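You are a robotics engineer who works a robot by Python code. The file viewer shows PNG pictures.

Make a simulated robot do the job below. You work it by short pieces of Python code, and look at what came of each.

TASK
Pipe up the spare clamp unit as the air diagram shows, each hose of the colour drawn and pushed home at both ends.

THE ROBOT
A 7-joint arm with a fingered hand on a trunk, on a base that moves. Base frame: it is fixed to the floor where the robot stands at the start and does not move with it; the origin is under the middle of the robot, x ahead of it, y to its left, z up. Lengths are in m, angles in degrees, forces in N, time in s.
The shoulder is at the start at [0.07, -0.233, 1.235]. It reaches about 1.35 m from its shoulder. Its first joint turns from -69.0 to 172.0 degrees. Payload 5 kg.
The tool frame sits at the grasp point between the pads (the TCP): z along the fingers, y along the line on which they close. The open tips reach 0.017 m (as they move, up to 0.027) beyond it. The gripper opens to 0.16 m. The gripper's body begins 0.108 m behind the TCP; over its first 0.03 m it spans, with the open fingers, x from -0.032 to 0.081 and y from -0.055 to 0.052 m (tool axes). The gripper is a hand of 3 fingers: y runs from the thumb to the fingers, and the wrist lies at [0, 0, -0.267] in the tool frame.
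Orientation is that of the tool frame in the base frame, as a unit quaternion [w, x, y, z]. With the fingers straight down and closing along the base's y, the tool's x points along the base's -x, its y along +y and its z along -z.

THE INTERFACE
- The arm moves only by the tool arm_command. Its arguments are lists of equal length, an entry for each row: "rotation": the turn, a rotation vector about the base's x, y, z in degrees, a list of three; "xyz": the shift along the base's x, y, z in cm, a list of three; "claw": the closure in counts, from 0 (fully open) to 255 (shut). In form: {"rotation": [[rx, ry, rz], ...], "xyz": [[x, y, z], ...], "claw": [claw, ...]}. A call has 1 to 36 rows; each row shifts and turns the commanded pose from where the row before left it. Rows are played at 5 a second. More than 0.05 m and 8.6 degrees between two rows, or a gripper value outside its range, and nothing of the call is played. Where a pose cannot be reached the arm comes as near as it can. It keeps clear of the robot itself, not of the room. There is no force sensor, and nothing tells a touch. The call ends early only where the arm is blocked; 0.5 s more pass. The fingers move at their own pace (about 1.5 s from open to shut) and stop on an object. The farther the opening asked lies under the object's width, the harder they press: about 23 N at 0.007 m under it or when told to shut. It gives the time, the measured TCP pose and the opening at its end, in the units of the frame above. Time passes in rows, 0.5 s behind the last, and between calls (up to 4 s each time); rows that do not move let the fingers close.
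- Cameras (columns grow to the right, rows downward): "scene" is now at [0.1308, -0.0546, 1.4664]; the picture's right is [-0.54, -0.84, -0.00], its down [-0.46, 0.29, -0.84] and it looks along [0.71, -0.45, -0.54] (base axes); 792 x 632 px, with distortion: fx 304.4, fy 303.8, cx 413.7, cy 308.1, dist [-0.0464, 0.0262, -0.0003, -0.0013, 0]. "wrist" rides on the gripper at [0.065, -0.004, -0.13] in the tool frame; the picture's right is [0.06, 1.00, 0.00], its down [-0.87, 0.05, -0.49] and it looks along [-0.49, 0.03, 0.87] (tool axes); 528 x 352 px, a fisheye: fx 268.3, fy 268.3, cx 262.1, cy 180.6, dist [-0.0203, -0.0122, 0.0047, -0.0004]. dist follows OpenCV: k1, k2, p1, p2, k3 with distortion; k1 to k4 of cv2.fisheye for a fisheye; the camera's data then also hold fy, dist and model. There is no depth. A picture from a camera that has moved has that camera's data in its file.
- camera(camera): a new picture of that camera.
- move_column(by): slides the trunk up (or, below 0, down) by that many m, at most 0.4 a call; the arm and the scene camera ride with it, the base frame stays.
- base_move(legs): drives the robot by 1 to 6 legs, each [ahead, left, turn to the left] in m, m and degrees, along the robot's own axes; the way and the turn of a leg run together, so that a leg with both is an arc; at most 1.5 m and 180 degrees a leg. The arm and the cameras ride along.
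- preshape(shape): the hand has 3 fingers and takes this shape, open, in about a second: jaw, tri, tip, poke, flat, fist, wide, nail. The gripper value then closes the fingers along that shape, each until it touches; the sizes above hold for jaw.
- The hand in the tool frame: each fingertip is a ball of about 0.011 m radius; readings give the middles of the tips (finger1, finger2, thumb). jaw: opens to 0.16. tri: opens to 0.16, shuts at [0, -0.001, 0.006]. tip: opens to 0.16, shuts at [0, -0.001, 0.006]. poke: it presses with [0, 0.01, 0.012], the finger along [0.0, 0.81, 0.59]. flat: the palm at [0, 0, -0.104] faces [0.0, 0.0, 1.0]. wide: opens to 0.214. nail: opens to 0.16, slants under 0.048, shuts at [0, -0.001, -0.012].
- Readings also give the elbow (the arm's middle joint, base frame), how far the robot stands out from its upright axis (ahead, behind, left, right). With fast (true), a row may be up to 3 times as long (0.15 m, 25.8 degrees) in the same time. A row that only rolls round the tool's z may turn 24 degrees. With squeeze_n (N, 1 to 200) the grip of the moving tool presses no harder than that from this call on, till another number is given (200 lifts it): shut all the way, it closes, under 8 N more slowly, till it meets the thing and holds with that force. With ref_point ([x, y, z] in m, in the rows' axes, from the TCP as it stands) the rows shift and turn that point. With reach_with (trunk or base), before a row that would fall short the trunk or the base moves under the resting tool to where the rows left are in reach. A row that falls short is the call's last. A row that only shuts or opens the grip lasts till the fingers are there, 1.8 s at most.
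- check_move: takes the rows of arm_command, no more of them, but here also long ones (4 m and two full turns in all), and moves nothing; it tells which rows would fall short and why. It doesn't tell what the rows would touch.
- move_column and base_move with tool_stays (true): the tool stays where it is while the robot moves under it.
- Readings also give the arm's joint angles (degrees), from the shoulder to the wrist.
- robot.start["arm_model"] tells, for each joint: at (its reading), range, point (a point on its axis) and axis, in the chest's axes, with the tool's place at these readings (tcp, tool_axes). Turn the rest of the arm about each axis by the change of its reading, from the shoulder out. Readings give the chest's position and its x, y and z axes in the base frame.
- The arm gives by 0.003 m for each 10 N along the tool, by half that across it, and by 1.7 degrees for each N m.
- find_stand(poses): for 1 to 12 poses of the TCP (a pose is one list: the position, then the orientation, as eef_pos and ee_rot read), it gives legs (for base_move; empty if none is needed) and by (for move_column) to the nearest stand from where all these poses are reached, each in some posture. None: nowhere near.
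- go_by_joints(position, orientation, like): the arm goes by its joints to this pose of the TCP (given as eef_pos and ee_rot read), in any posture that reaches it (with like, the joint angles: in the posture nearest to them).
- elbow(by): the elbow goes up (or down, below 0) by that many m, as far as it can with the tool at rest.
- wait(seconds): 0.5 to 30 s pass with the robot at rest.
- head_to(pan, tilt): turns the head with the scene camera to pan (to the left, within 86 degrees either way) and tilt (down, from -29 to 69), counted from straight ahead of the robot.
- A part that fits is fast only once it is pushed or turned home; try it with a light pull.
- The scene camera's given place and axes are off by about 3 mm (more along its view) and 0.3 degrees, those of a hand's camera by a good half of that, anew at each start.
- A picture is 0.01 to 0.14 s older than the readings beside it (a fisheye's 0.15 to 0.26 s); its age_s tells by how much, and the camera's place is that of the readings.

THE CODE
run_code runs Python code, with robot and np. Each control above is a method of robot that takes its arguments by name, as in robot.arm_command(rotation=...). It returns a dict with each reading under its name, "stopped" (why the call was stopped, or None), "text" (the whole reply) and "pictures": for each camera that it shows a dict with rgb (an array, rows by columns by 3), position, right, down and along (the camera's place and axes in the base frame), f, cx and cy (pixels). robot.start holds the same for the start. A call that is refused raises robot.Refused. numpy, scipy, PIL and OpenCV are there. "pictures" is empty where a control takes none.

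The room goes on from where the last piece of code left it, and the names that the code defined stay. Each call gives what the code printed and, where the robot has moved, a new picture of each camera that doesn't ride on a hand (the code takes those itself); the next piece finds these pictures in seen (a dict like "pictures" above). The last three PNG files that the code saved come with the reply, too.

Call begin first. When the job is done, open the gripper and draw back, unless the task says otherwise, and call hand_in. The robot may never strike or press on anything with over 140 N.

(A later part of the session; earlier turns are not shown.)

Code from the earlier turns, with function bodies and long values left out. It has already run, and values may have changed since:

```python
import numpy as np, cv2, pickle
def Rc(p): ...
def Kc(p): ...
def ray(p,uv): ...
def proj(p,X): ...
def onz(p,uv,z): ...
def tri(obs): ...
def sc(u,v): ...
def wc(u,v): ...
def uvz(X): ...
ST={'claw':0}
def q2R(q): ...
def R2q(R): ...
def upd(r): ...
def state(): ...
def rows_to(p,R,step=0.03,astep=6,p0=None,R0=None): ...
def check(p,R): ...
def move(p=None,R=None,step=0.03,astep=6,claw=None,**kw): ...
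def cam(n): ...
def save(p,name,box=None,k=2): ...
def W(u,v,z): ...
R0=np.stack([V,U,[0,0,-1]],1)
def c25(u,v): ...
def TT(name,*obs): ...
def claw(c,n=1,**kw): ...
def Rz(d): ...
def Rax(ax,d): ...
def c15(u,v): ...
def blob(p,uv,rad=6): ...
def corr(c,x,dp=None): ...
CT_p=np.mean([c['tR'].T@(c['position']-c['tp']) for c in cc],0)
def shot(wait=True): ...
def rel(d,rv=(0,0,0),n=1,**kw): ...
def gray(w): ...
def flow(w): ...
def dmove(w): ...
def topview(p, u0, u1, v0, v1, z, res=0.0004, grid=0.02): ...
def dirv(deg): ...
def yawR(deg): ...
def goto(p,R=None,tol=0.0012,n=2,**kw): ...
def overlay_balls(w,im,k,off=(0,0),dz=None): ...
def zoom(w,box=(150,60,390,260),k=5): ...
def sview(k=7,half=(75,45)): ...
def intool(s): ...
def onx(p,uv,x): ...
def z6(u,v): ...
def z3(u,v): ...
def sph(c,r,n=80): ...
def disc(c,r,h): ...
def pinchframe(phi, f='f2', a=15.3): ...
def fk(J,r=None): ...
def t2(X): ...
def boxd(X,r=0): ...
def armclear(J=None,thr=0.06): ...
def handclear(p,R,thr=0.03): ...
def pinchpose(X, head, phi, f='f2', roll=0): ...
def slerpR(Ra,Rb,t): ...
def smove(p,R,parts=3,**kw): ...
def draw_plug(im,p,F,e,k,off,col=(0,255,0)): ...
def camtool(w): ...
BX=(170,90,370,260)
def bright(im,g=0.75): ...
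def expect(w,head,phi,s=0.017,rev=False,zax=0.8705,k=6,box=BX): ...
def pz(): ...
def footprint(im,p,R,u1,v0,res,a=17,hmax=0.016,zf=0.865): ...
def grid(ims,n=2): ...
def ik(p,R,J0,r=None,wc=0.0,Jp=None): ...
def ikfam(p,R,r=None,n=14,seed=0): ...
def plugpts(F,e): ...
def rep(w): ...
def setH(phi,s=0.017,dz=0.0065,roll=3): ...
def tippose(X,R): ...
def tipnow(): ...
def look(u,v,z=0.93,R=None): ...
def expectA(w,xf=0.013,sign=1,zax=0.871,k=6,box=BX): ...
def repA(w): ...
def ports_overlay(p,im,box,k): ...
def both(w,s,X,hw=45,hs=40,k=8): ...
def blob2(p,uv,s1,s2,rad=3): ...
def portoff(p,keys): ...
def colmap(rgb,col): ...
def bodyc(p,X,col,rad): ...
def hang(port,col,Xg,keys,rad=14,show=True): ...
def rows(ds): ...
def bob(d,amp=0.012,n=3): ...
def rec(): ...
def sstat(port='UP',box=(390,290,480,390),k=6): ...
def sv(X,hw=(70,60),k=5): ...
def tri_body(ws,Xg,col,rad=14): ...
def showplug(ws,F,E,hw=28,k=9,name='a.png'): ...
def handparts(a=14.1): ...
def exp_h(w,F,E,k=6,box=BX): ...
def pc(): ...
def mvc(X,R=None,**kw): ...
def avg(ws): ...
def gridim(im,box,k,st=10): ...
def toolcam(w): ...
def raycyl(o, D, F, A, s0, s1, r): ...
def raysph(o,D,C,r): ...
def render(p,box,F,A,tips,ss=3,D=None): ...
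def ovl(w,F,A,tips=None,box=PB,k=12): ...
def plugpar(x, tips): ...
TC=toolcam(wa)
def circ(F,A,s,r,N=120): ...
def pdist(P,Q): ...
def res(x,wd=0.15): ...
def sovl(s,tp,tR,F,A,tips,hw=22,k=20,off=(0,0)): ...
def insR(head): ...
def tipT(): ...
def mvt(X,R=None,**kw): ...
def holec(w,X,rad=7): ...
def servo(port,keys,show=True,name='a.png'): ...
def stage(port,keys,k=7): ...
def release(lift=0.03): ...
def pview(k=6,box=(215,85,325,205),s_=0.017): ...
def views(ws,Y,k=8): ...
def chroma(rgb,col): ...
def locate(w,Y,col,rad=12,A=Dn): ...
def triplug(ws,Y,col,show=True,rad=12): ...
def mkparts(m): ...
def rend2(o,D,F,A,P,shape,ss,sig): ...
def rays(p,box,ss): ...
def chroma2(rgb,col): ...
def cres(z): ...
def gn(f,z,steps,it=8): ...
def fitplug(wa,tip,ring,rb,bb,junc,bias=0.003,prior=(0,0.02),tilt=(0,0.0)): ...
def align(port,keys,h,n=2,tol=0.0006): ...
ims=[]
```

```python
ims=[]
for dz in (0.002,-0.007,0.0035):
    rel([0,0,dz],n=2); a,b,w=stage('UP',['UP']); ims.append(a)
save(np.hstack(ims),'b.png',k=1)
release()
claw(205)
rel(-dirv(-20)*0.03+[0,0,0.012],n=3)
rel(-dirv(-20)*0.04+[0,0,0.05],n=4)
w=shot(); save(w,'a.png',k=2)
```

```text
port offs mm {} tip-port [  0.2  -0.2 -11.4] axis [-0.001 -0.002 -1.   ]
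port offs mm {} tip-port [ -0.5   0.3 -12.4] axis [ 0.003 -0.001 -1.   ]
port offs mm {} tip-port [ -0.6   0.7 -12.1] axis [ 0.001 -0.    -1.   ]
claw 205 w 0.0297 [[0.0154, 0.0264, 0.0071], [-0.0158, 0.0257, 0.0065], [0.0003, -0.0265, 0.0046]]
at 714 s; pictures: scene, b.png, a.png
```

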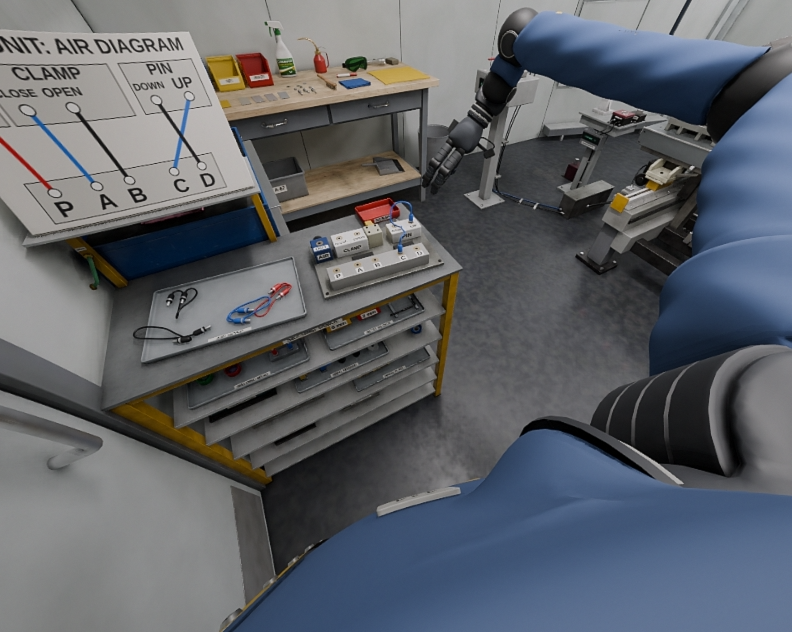

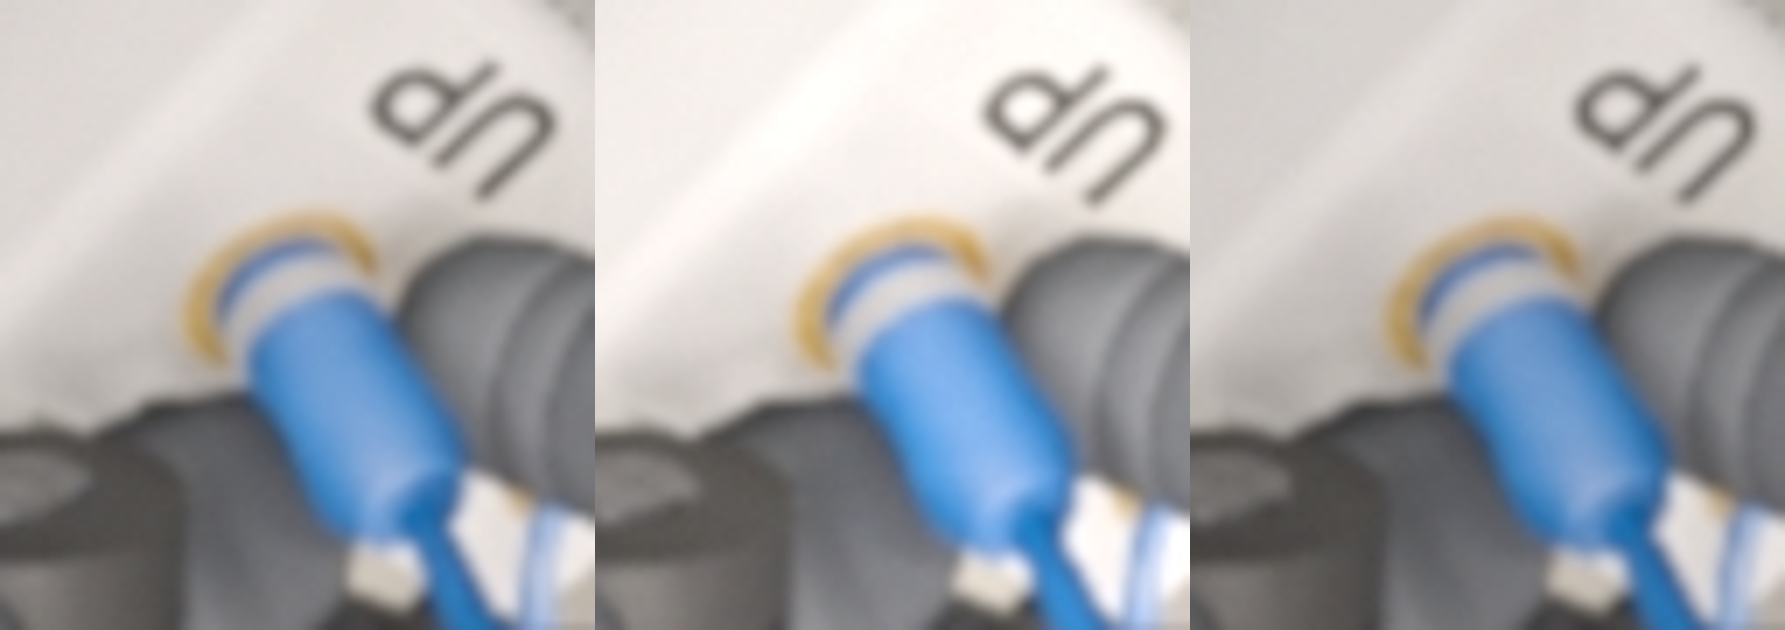

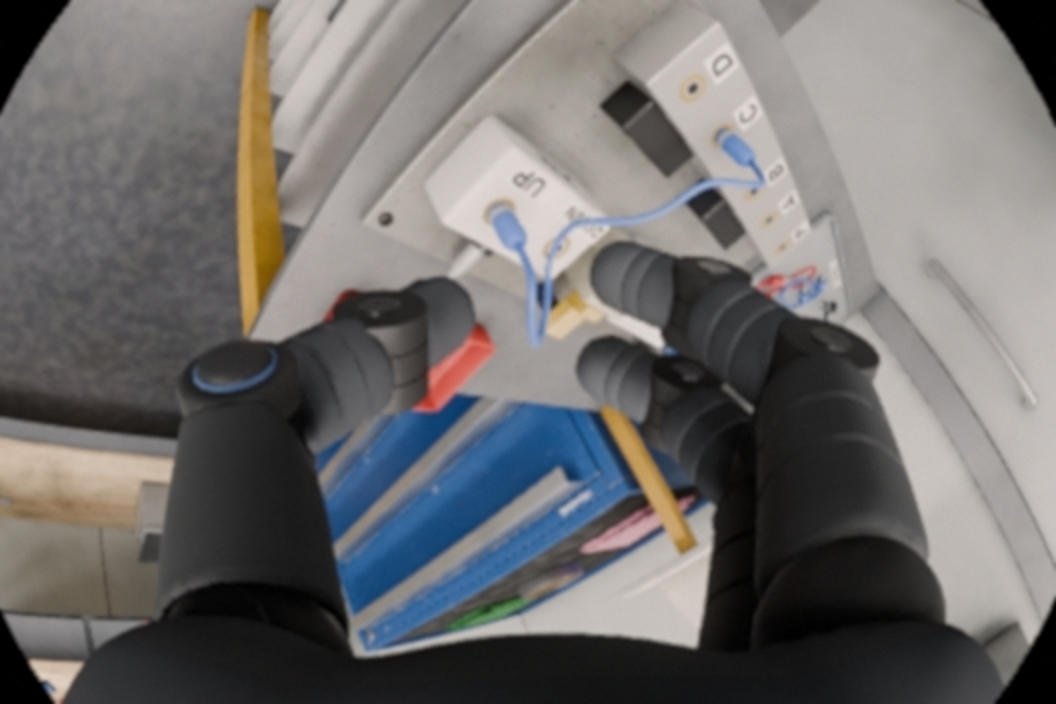

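```python
print(BX)
move(W(0.56,-0.12,1.10),step=0.03)
print(check(W(1.12,-0.02,1.03),R0))
smove(W(0.85,0.0,1.12),R0,parts=3)
upd(robot.preshape(shape='nail')); claw(226,squeeze_n=5)
smove(W(1.15,-0.04,1.02),R0,parts=2)
w=shot(); save(w,'a.png',k=2); save(topview(w,0.93,1.33,-0.27,0.04,0.871),'b.png',k=1)
```

```text
(170, 90, 370, 260)
at [ 0.4773 -0.3171  1.0992] err mm [ 0.2 -0.2 -0.8] deg 0.3 w 0.0298 J [111.1, 66.4, -97.9, 99.8, -74.0, 36.1, 4.7]
every row is in reach
fingertips at the last pose, as now bent (base frame): [[1.066, -0.423, 1.023], [1.055, -0.451, 1.022], [1.011, -0.418, 1.024]]
at [ 0.5813 -0.3135  1.1055] err mm [-0.5  1.7 -0.6] deg 0.4 w 0.0298 J [116.9, 60.1, -100.4, 112.8, -73.9, 26.3, 34.6]
at [ 0.6893 -0.3147  1.1138] err mm [ 3.  -1.3  0.7] deg 0.4 w 0.0298 J [127.1, 46.0, -110.0, 119.4, -71.3, 24.6, 64.5]
at [ 0.7894 -0.3102  1.1208] err mm [-1.5  1.3  0.8] deg 0.3 w 0.0298 J [132.7, 29.0, -113.6, 118.7, -71.2, 31.5, 88.3]
claw 226 w 0.0182 [[0.0155, 0.0183, -0.0121], [-0.0153, 0.0191, -0.0113], [-0.0001, -0.0214, -0.014]]
at [ 0.9219 -0.3851  1.0699] err mm [-0.4 -0.8 -0.6] deg 0.3 w 0.0186 J [125.7, 14.3, -110.9, 109.7, -67.5, 28.7, 95.9]
at [ 1.056  -0.459   1.0186] err mm [ 0.7 -0.3 -1.4] deg 0.3 w 0.0186 J [120.5, -1.3, -110.9, 95.3, -65.7, 28.3, 98.1]
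at 728 s; pictures: scene, a.png, b.png
```

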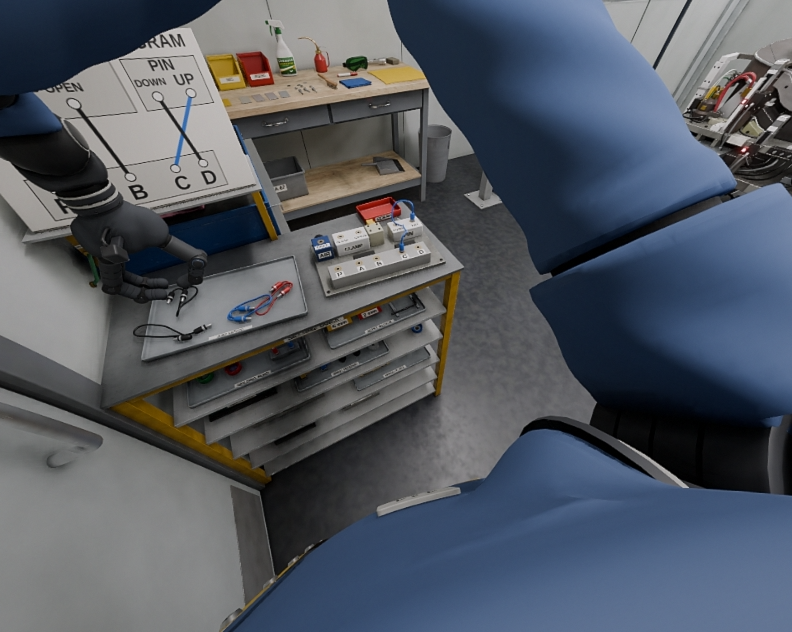

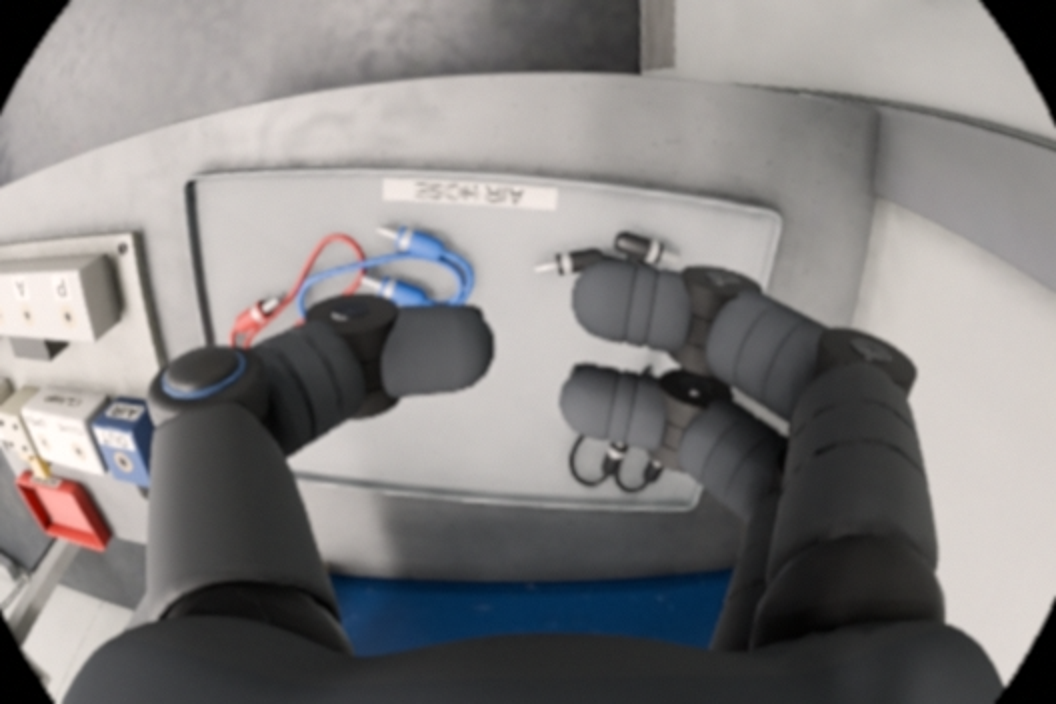

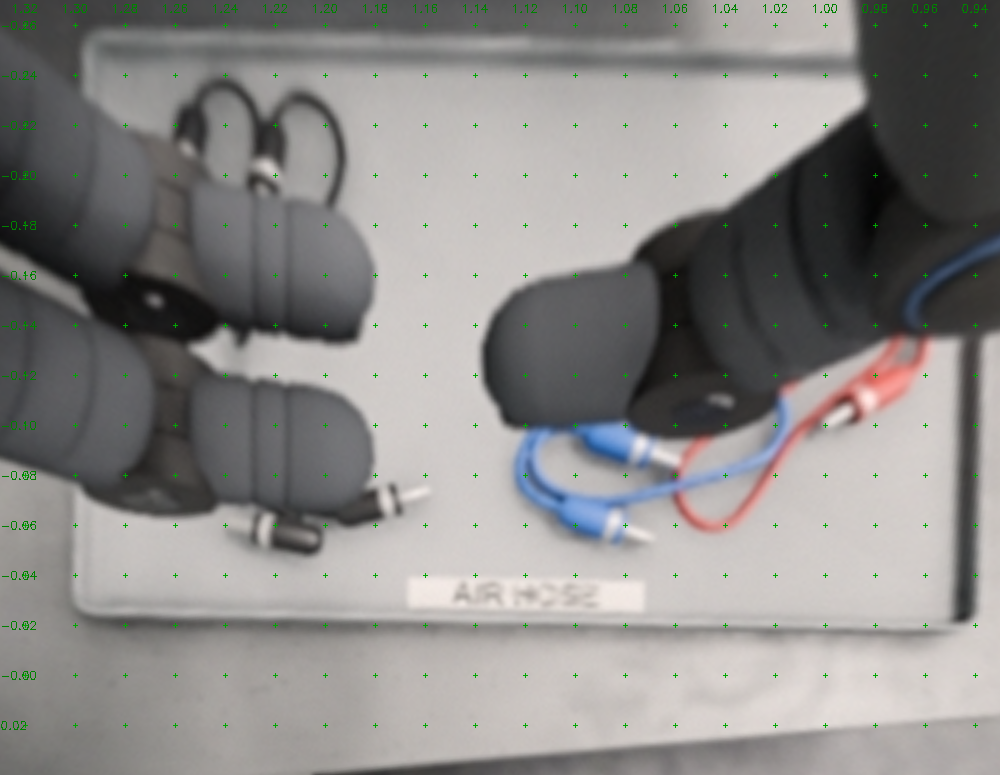

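```python
move(W(1.20,-0.115,0.95),R0); print(armclear(),handclear(ST['p'],ST['R']))
w=shot(); save(w,'a.png',k=2); im=topview(w,1.12,1.34,-0.12,0.02,0.871,res=0.0002,grid=0.01); save(im,'b.png',k=1)
```

```text
at [ 1.0768 -0.5471  0.9485] err mm [ 2.4 -0.3 -1.5] deg 0.2 w 0.0186 J [114.6, -8.8, -116.7, 80.2, -63.7, 28.7, 91.1]
{} {}
at 730 s; pictures: scene, a.png, b.png
```

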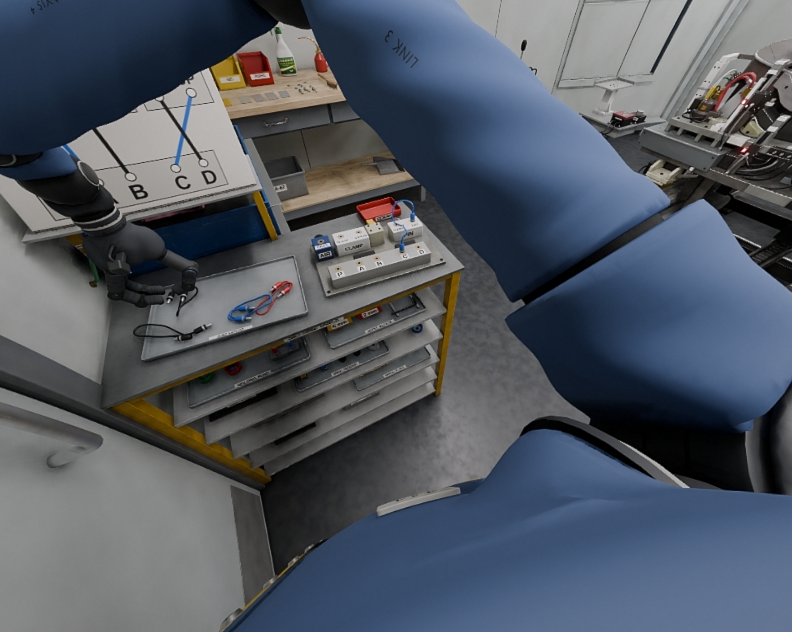

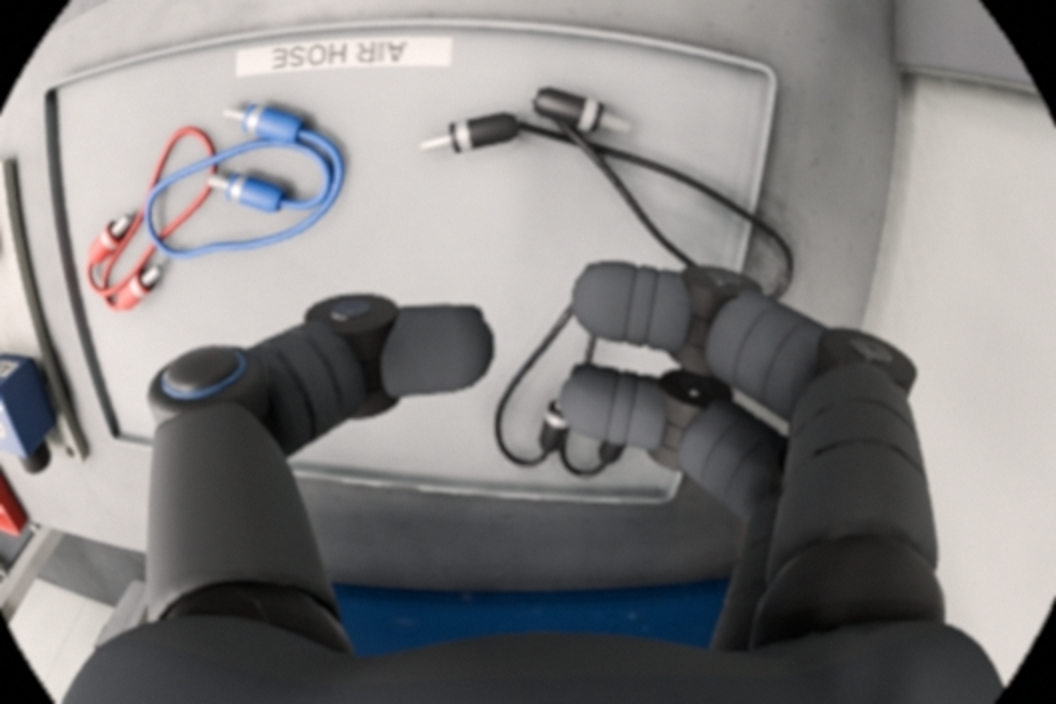

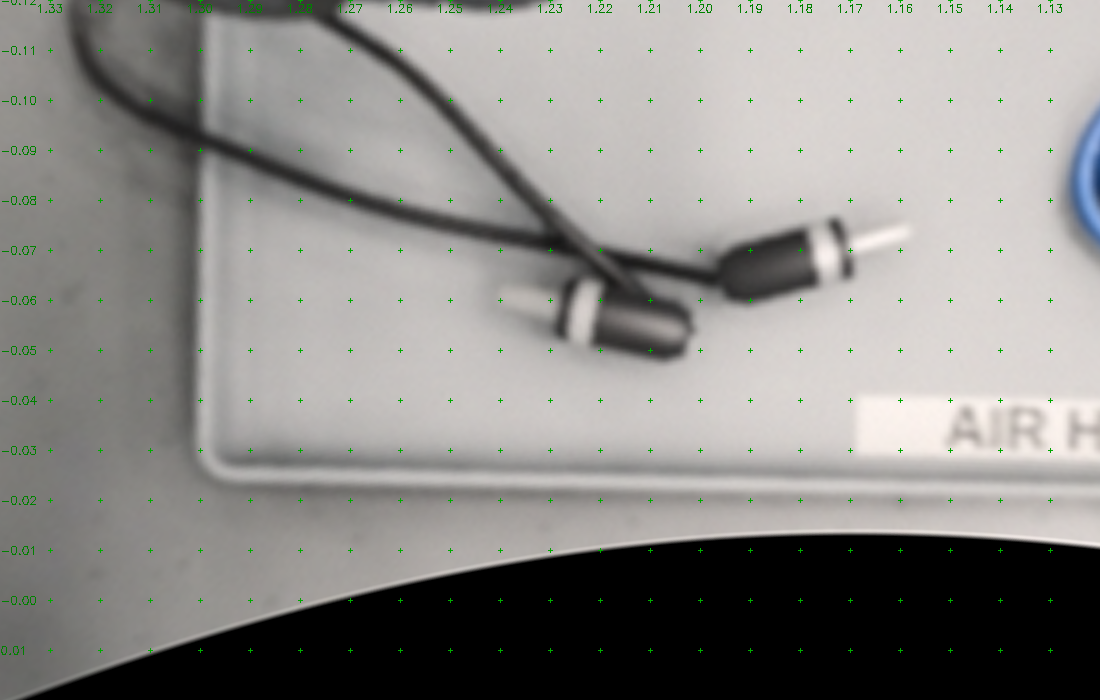

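```python
def onx(px,x):
    d=ray(TC,px); return CT_p+d*(x-CT_p[0])/d[0]
for nm,px,x in (('tdj',(176,156),0.012),('fdj',(358,141),0.026),('tmj',(99,187),0.014),('fmj',(436,175),0.027)):
    print(nm,[(onx(px,xx)*1000).round(1) for xx in (x-0.001,x,x+0.001)])
print(ST['r']['fingertips'])
s=cam('scene'); q=proj(s,ST['p']).astype(int); save(bright(zoom(s,(q[0]-70,q[1]-70,q[0]+70,q[1]+40),8),0.6),'a.png',k=1)
for yw in (105,-75):
    print(yw,check(W(1.183,-0.068,0.90),yawR(yw)), ik(W(1.183,-0.068,0.8635),yawR(yw),np.array(ST['r']['joint angles'])+[0,0,0,0,0,0,0]))
```

```text
tdj [array([ 11. , -44.3, -19.2]), array([ 12. , -43.6, -21.3]), array([ 13. , -42.8, -23.5])]
fdj [array([ 25. ,  43.7, -20.3]), array([ 26. ,  42.5, -23.2]), array([ 27. ,  41.3, -26. ])]
tmj [array([ 13. , -68.2, -55.3]), array([ 14. , -67. , -56.9]), array([ 15. , -65.8, -58.4])]
fmj [array([ 26. ,  69.6, -53.3]), array([ 27. ,  67.7, -55.4]), array([ 28. ,  65.8, -57.5])]
[[0.0155, 0.0199, -0.0123], [-0.0153, 0.0191, -0.0113], [0.0, -0.0214, -0.0127]]
105 every row is in reach
fingertips at the last pose, as now bent (base frame): [[1.06, -0.474, 0.914], [1.09, -0.479, 0.914], [1.071, -0.517, 0.915]] (array([ 121.4566,  -14.0853, -134.9076,   91.066 ,  -36.0397,   29.4236,    3.4801]), np.float64(0.0007652334599792815))
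-75 every row is in reach
fingertips at the last pose, as now bent (base frame): [[1.086, -0.517, 0.915], [1.056, -0.513, 0.915], [1.076, -0.475, 0.916]] (array([  98.5405,   -2.7682, -102.8711,   85.2576,  -77.2227,    9.5334,  164.41  ]), np.float64(0.004235199864291358))
at 730 s; pictures: scene, a.png
```

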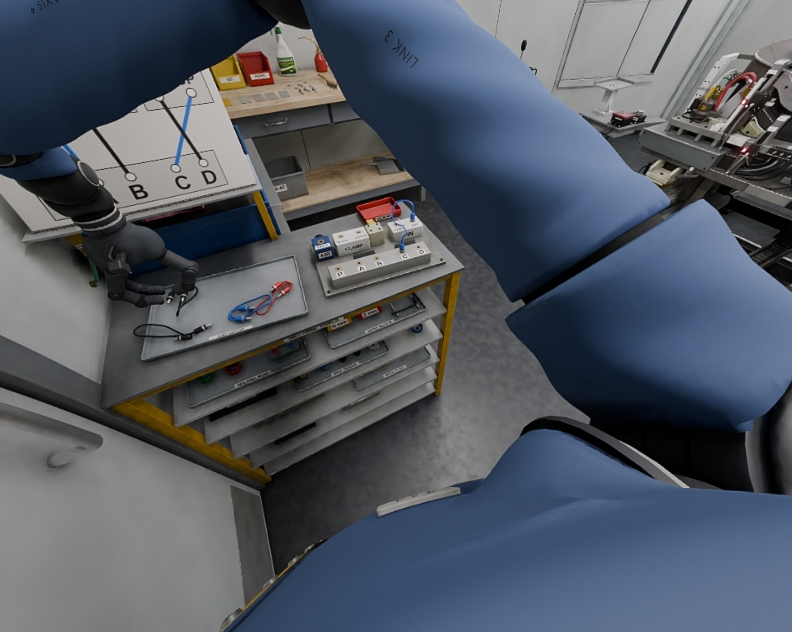

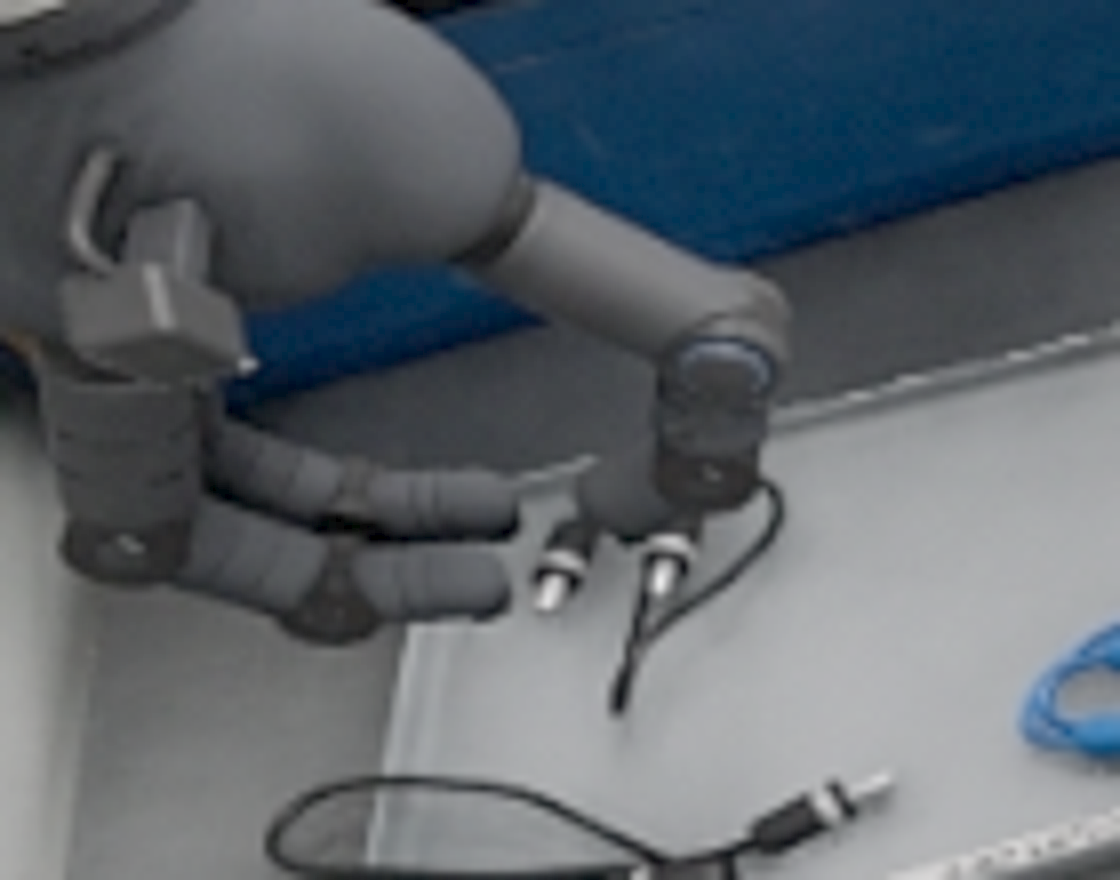

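```python
def nailR(head,tilt=0):
    R=yawR(head-90); return Rax(R[:,0],-tilt)@R
Rn=nailR(195.2,6); print('y axis',uvz(Rn[:,1]))
Fp=W(1.170,-0.0712,0.871); Cn=Fp-dirv(195.2)*0.0115
smove(W(1.18,-0.075,0.95),Rn,parts=3)
move(np.r_[Cn[:2],0.895],Rn,step=0.015)
w=shot(); NB=(200,100,340,220)
save(expectA(w,xf=0.0115,k=8,box=NB),'a.png',k=1); save(topview(w,1.14,1.24,-0.11,-0.02,0.871,res=0.0001,grid=0.01),'b.png',k=1)
```

```text
y axis [-0.2608  0.9597  0.1045]
at [ 1.0724 -0.5314  0.9504] err mm [-2.4  1.   1.5] deg 0.3 w 0.0186 J [118.1, -8.5, -121.1, 83.4, -56.3, 33.0, 60.4]
at [ 1.0721 -0.5183  0.95  ] err mm [-0.5 -1.   0.5] deg 0.2 w 0.0186 J [120.6, -9.5, -124.9, 84.8, -51.0, 37.3, 28.0]
at [ 1.0704 -0.502   0.95  ] err mm [-0.   0.3  0. ] deg 0.2 w 0.0186 J [121.3, -10.3, -125.5, 85.5, -51.5, 39.4, -6.8]
at [ 1.0737 -0.4979  0.8957] err mm [-0.2 -1.6  0.7] deg 0.4 w 0.0186 J [115.8, -9.9, -124.0, 85.2, -54.2, 34.1, -7.3]
tcp over [ 1.1813 -0.0691  0.8958]
at 736 s; pictures: scene, a.png, b.png
```

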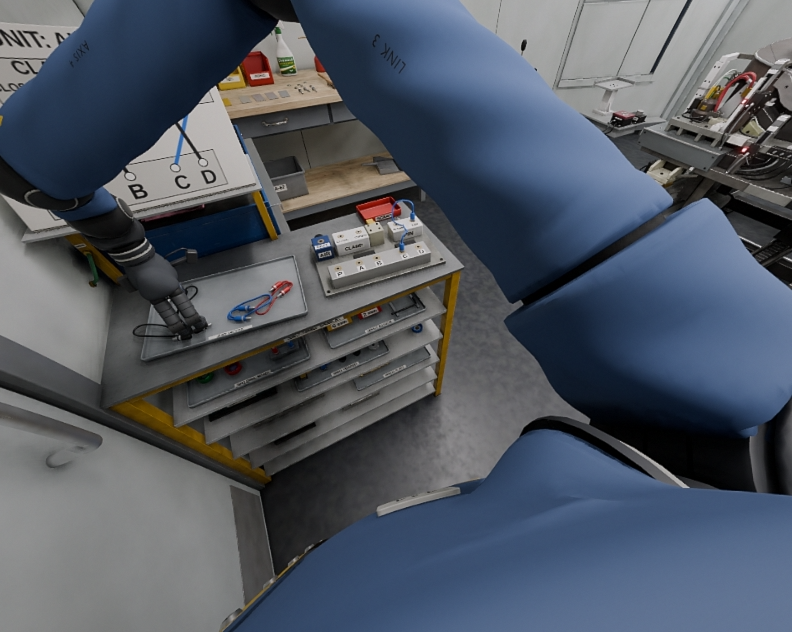

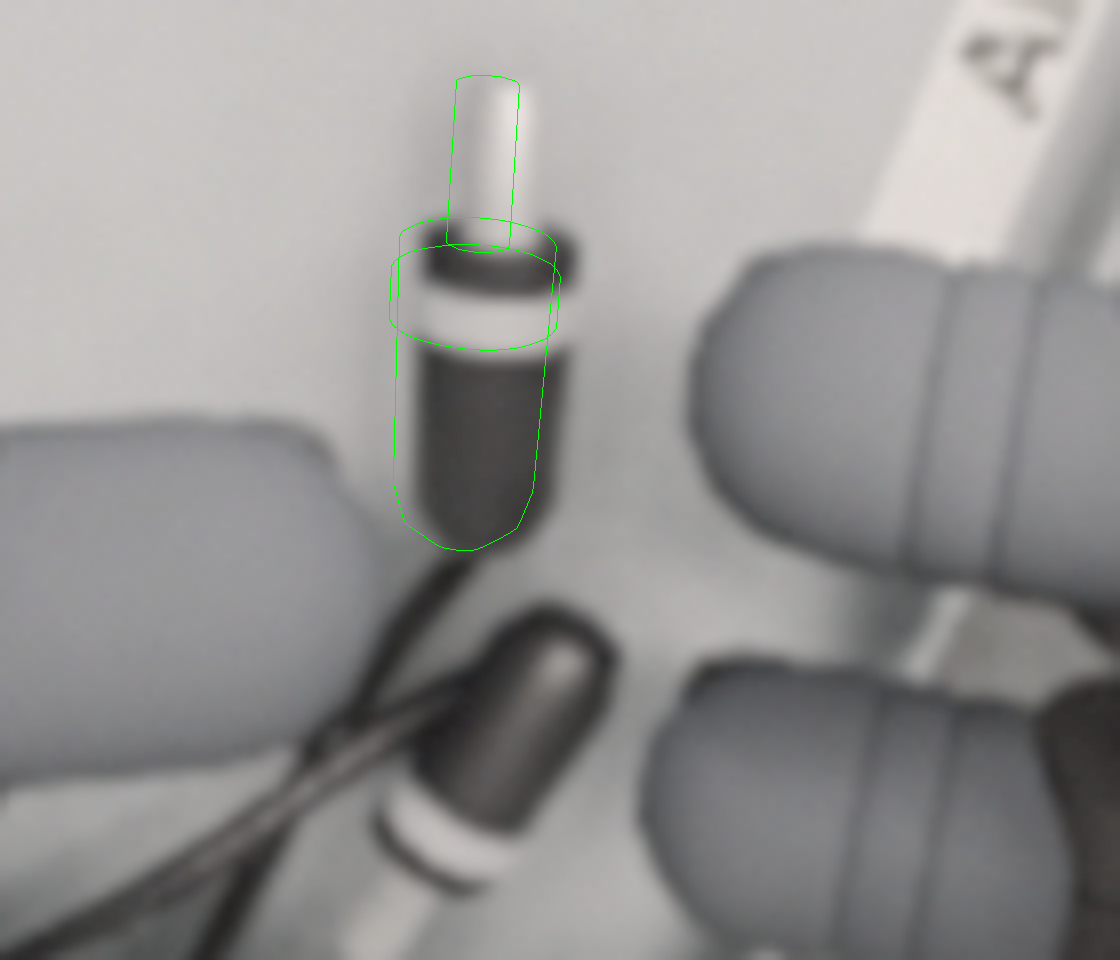

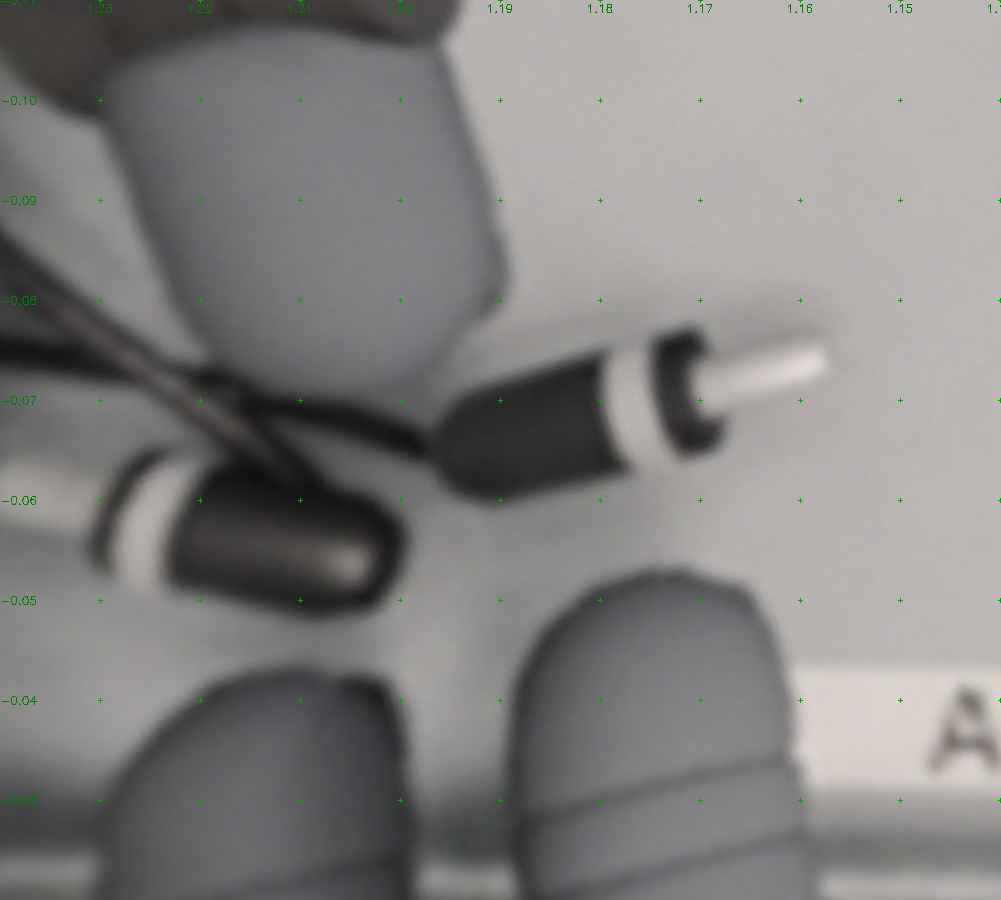

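```python
rel(Rn[:,1]*[1,1,0]*0.0016+[0,0,-0.015],n=3)
w=shot(); a=expectA(w,xf=0.0115,k=6,box=NB)
rel([0,0,0.8650-ST['p'][2]],n=4)
w=shot(); b=expectA(w,xf=0.0115,k=6,box=NB)
save(np.hstack([a,b]),'a.png',k=1)
```

```text
tcp over [ 1.1815 -0.0676  0.8804]
tcp over [ 1.1811 -0.0665  0.8646]
at 740 s; pictures: scene, a.png
```

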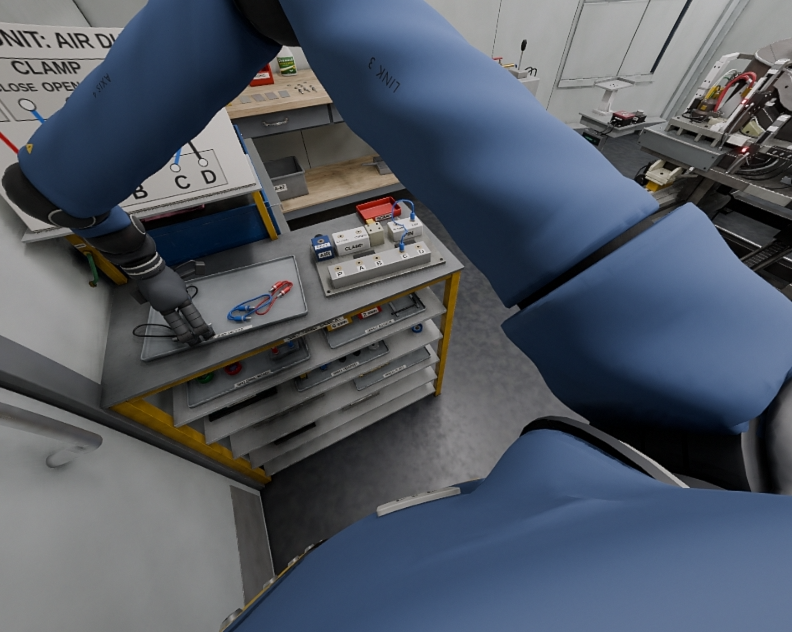

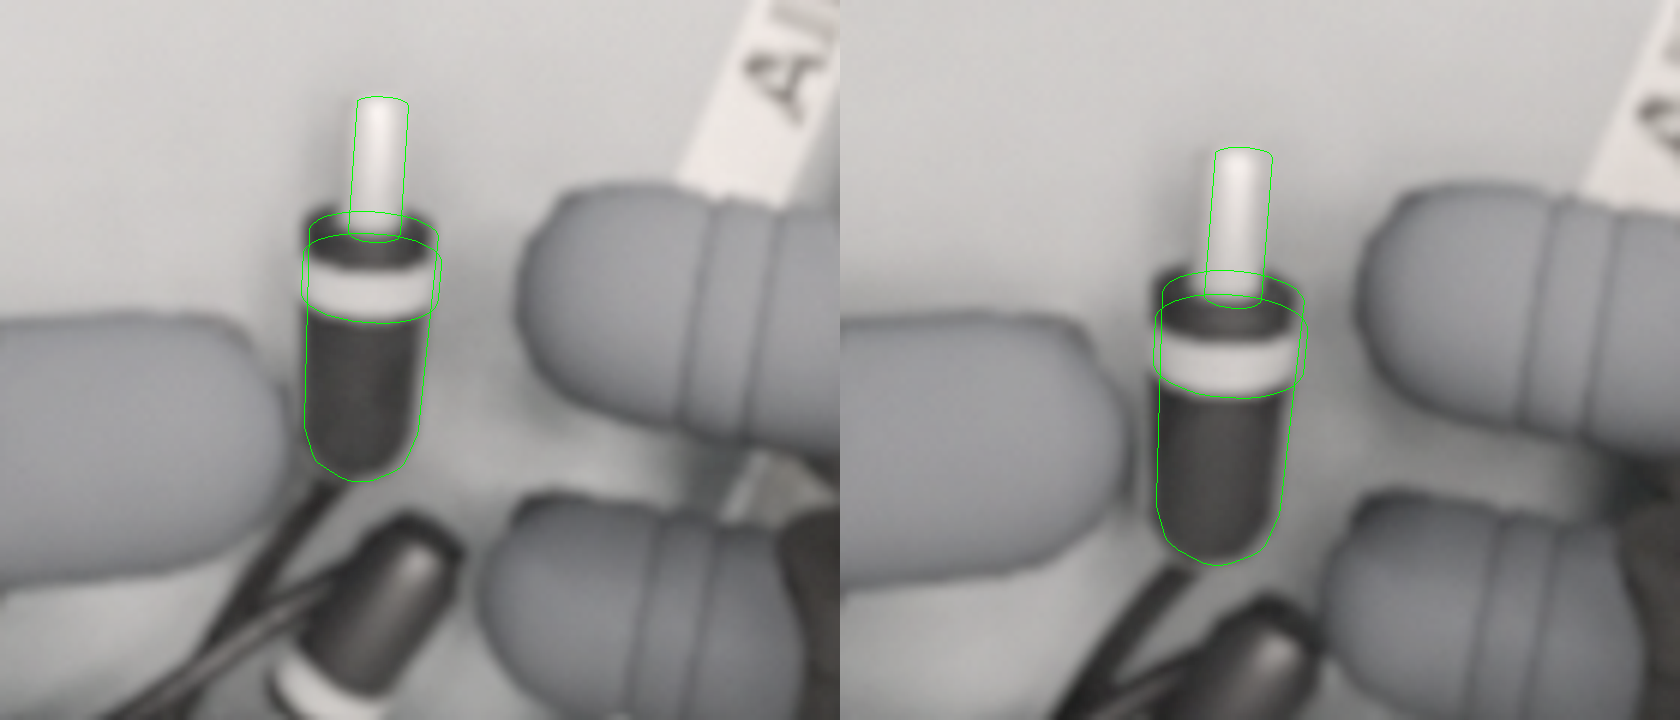

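```python
rel([0,0,-0.0008]-Rn[:,1]*[1,1,0]*0.0005,n=1)
claw(255,n=2,squeeze_n=5); w=shot(); a=bright(zoom(w,NB,5))
rows([[0,0,0.004],[0,0,0.006],[0,0,0.008]]); w=shot(); b=bright(zoom(w,NB,5)); print(ST['w'],ST['r']['fingertips'])
save(np.hstack([a,b]),'a.png',k=1)
```

```text
claw 255 w 0.0065 [[0.0156, 0.0131, -0.0112], [-0.0159, 0.0121, -0.0115], [-0.0002, -0.015, -0.0147]]
0.0061 [[0.0156, 0.0131, -0.0112], [-0.0159, 0.0121, -0.0115], [-0.0002, -0.015, -0.0147]]
at 744 s; pictures: scene, a.png
```

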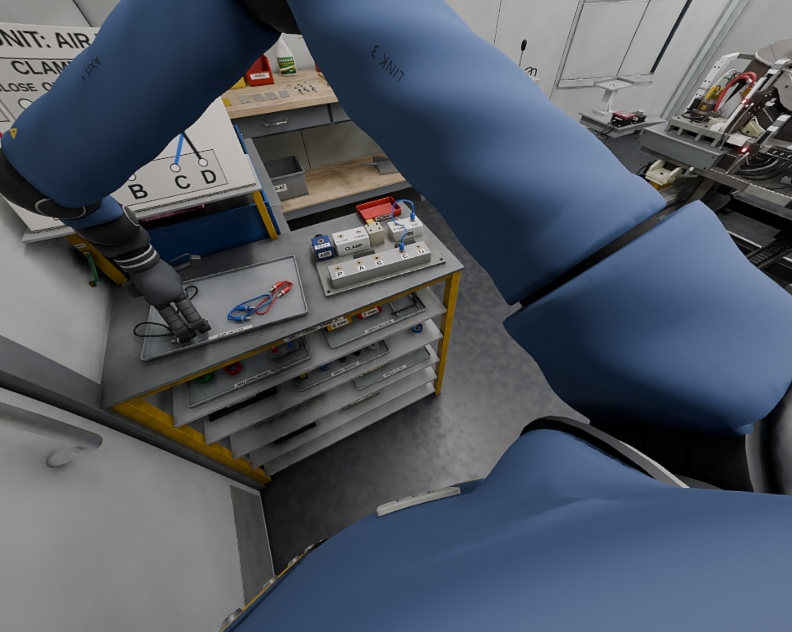

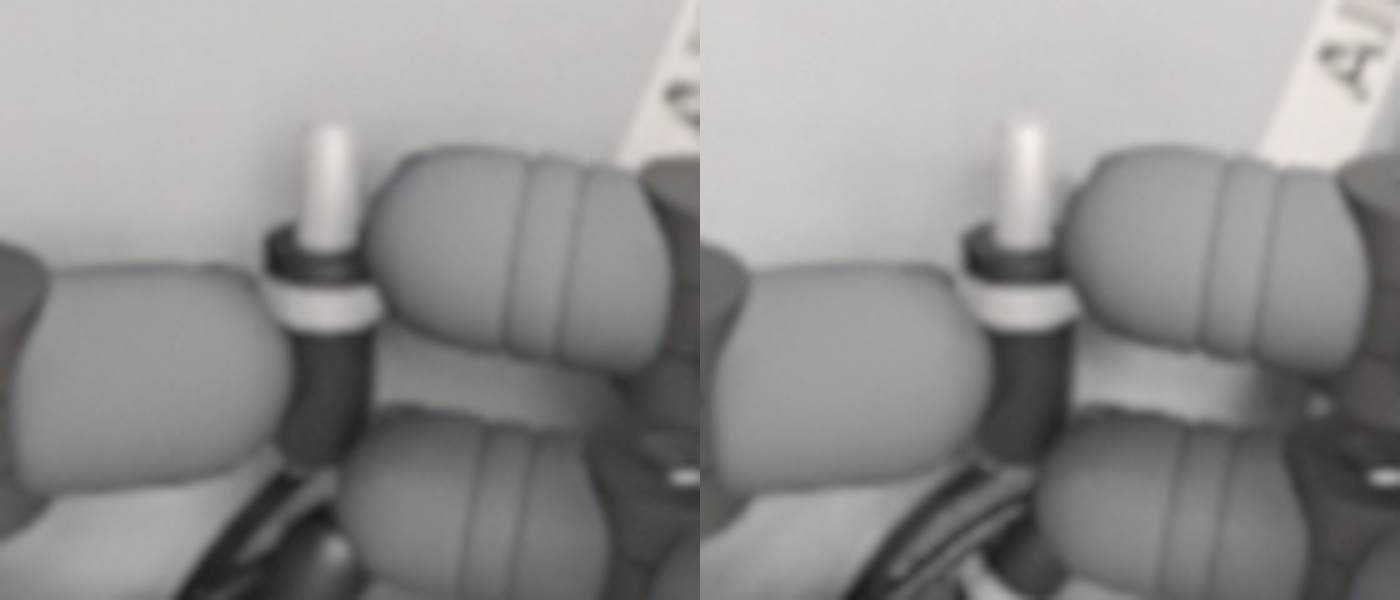

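```python
claw(255,n=2,squeeze_n=10)
move(W(1.175,-0.08,0.95),step=0.012)
move(W(1.165,-0.09,1.07),nailR(195.2,0),step=0.015)
move(W(1.15,-0.09,1.22),step=0.015); print(armclear(),handclear(ST['p'],ST['R']))
w=shot(); save(w,'a.png',k=2)
```

```text
claw 255 w 0.0048 [[0.0147, 0.0128, -0.0126], [-0.0159, 0.0121, -0.0115], [-0.0002, -0.015, -0.0147]]
at [ 1.0617 -0.5035  0.9494] err mm [-2.2  1.6 -0.6] deg 0.0 w 0.0045 J [119.3, -8.6, -122.9, 85.0, -55.9, 37.7, -9.1]
at [ 1.0514 -0.5117  1.0703] err mm [ 0.4 -1.   0.3] deg 0.3 w 0.0045 J [128.0, -5.5, -119.4, 87.4, -57.8, 39.1, -9.8]
STOPPED: stopped in row 9: the arm was blocked; the commanded pose is now the measured one
at [ 1.0427 -0.5012  1.1533] err mm [  5.7   4.  -66.7] deg 1.1 w 0.0045 J [134.0, -5.0, -118.9, 85.6, -60.8, 46.6, -13.3]
{} {}
at 752 s; pictures: scene, a.png
```

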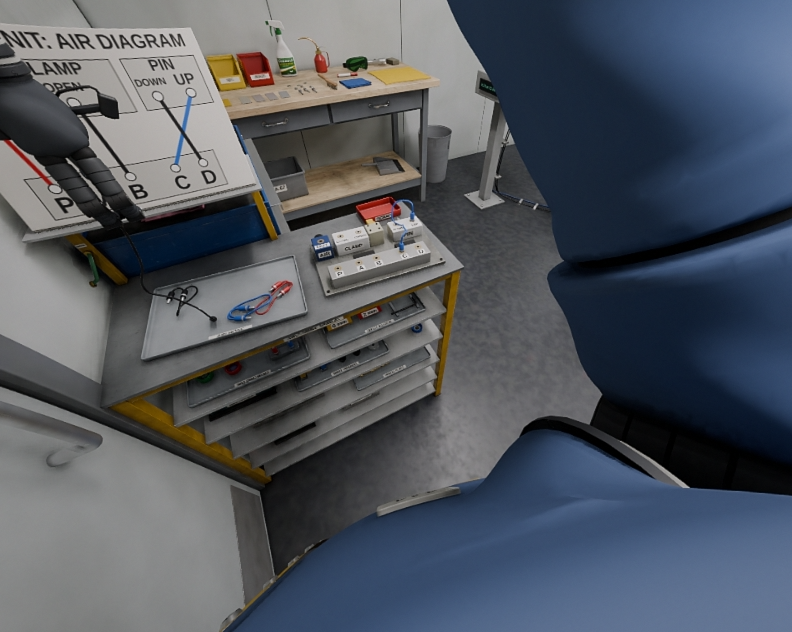

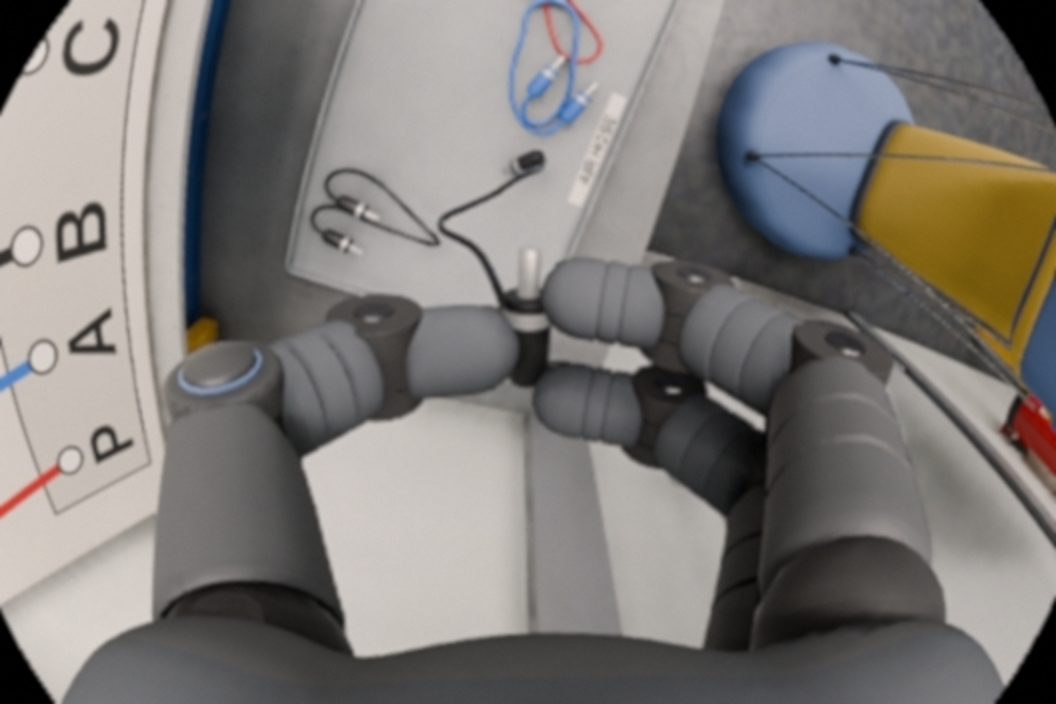

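```python
r=ST['r']; print(r['text'])
Jb=r['joint angles']; P_,t_,R_=fk(Jb); print([uvz(x).round(3) for x in P_])
rel([0,0,-0.03],n=3)
ims=[]
for pan,tilt in ((25,-10),(-15,-20)):
    robot.head_to(pan=pan,tilt=tilt); ims.append(cam('scene'))
save(ims[0],'a.png',k=1.3); save(ims[1],'b.png',k=1.3)
```

```text
time: 751.6
eef_pos: [1.0422, -0.5023, 1.1526]
ee_rot: [-0.002, 0.052, 0.999, 0.007]
gripper_width: 0.0045
shape: nail
fingertips: [[0.0147, 0.0128, -0.0126], [-0.0159, 0.0121, -0.0115], [-0.0002, -0.015, -0.0147]]
joint angles: [133.9, -5.0, -119.1, 85.3, -60.7, 46.8, -13.5]
elbow: [0.7778, -0.1497, 1.6077]
trunk travel left (down, up): [-0.623, 0.317]
robot x, y, heading: [1.0901, 0.2495, -110.3]
stands out: [0.808, 0.28, 0.28, 0.309]
chest position: [1.0863, 0.2486, 1.2333]
chest axes: [[-0.346, -0.9382, -0.0034], [0.9382, -0.346, 0.0008], [-0.0019, -0.0029, 1.0]]
head pan, tilt: [-25.0, 49.9]
[array([0.781, 0.561, 1.234]), array([0.693, 0.559, 1.235]), array([0.711, 0.439, 1.351]), array([0.785, 0.148, 1.607]), array([ 1.16 , -0.015,  1.487]), array([ 1.162, -0.083,  1.422]), array([ 1.161, -0.082,  1.367])]
at 762 s; pictures: scene, a.png, b.png
```

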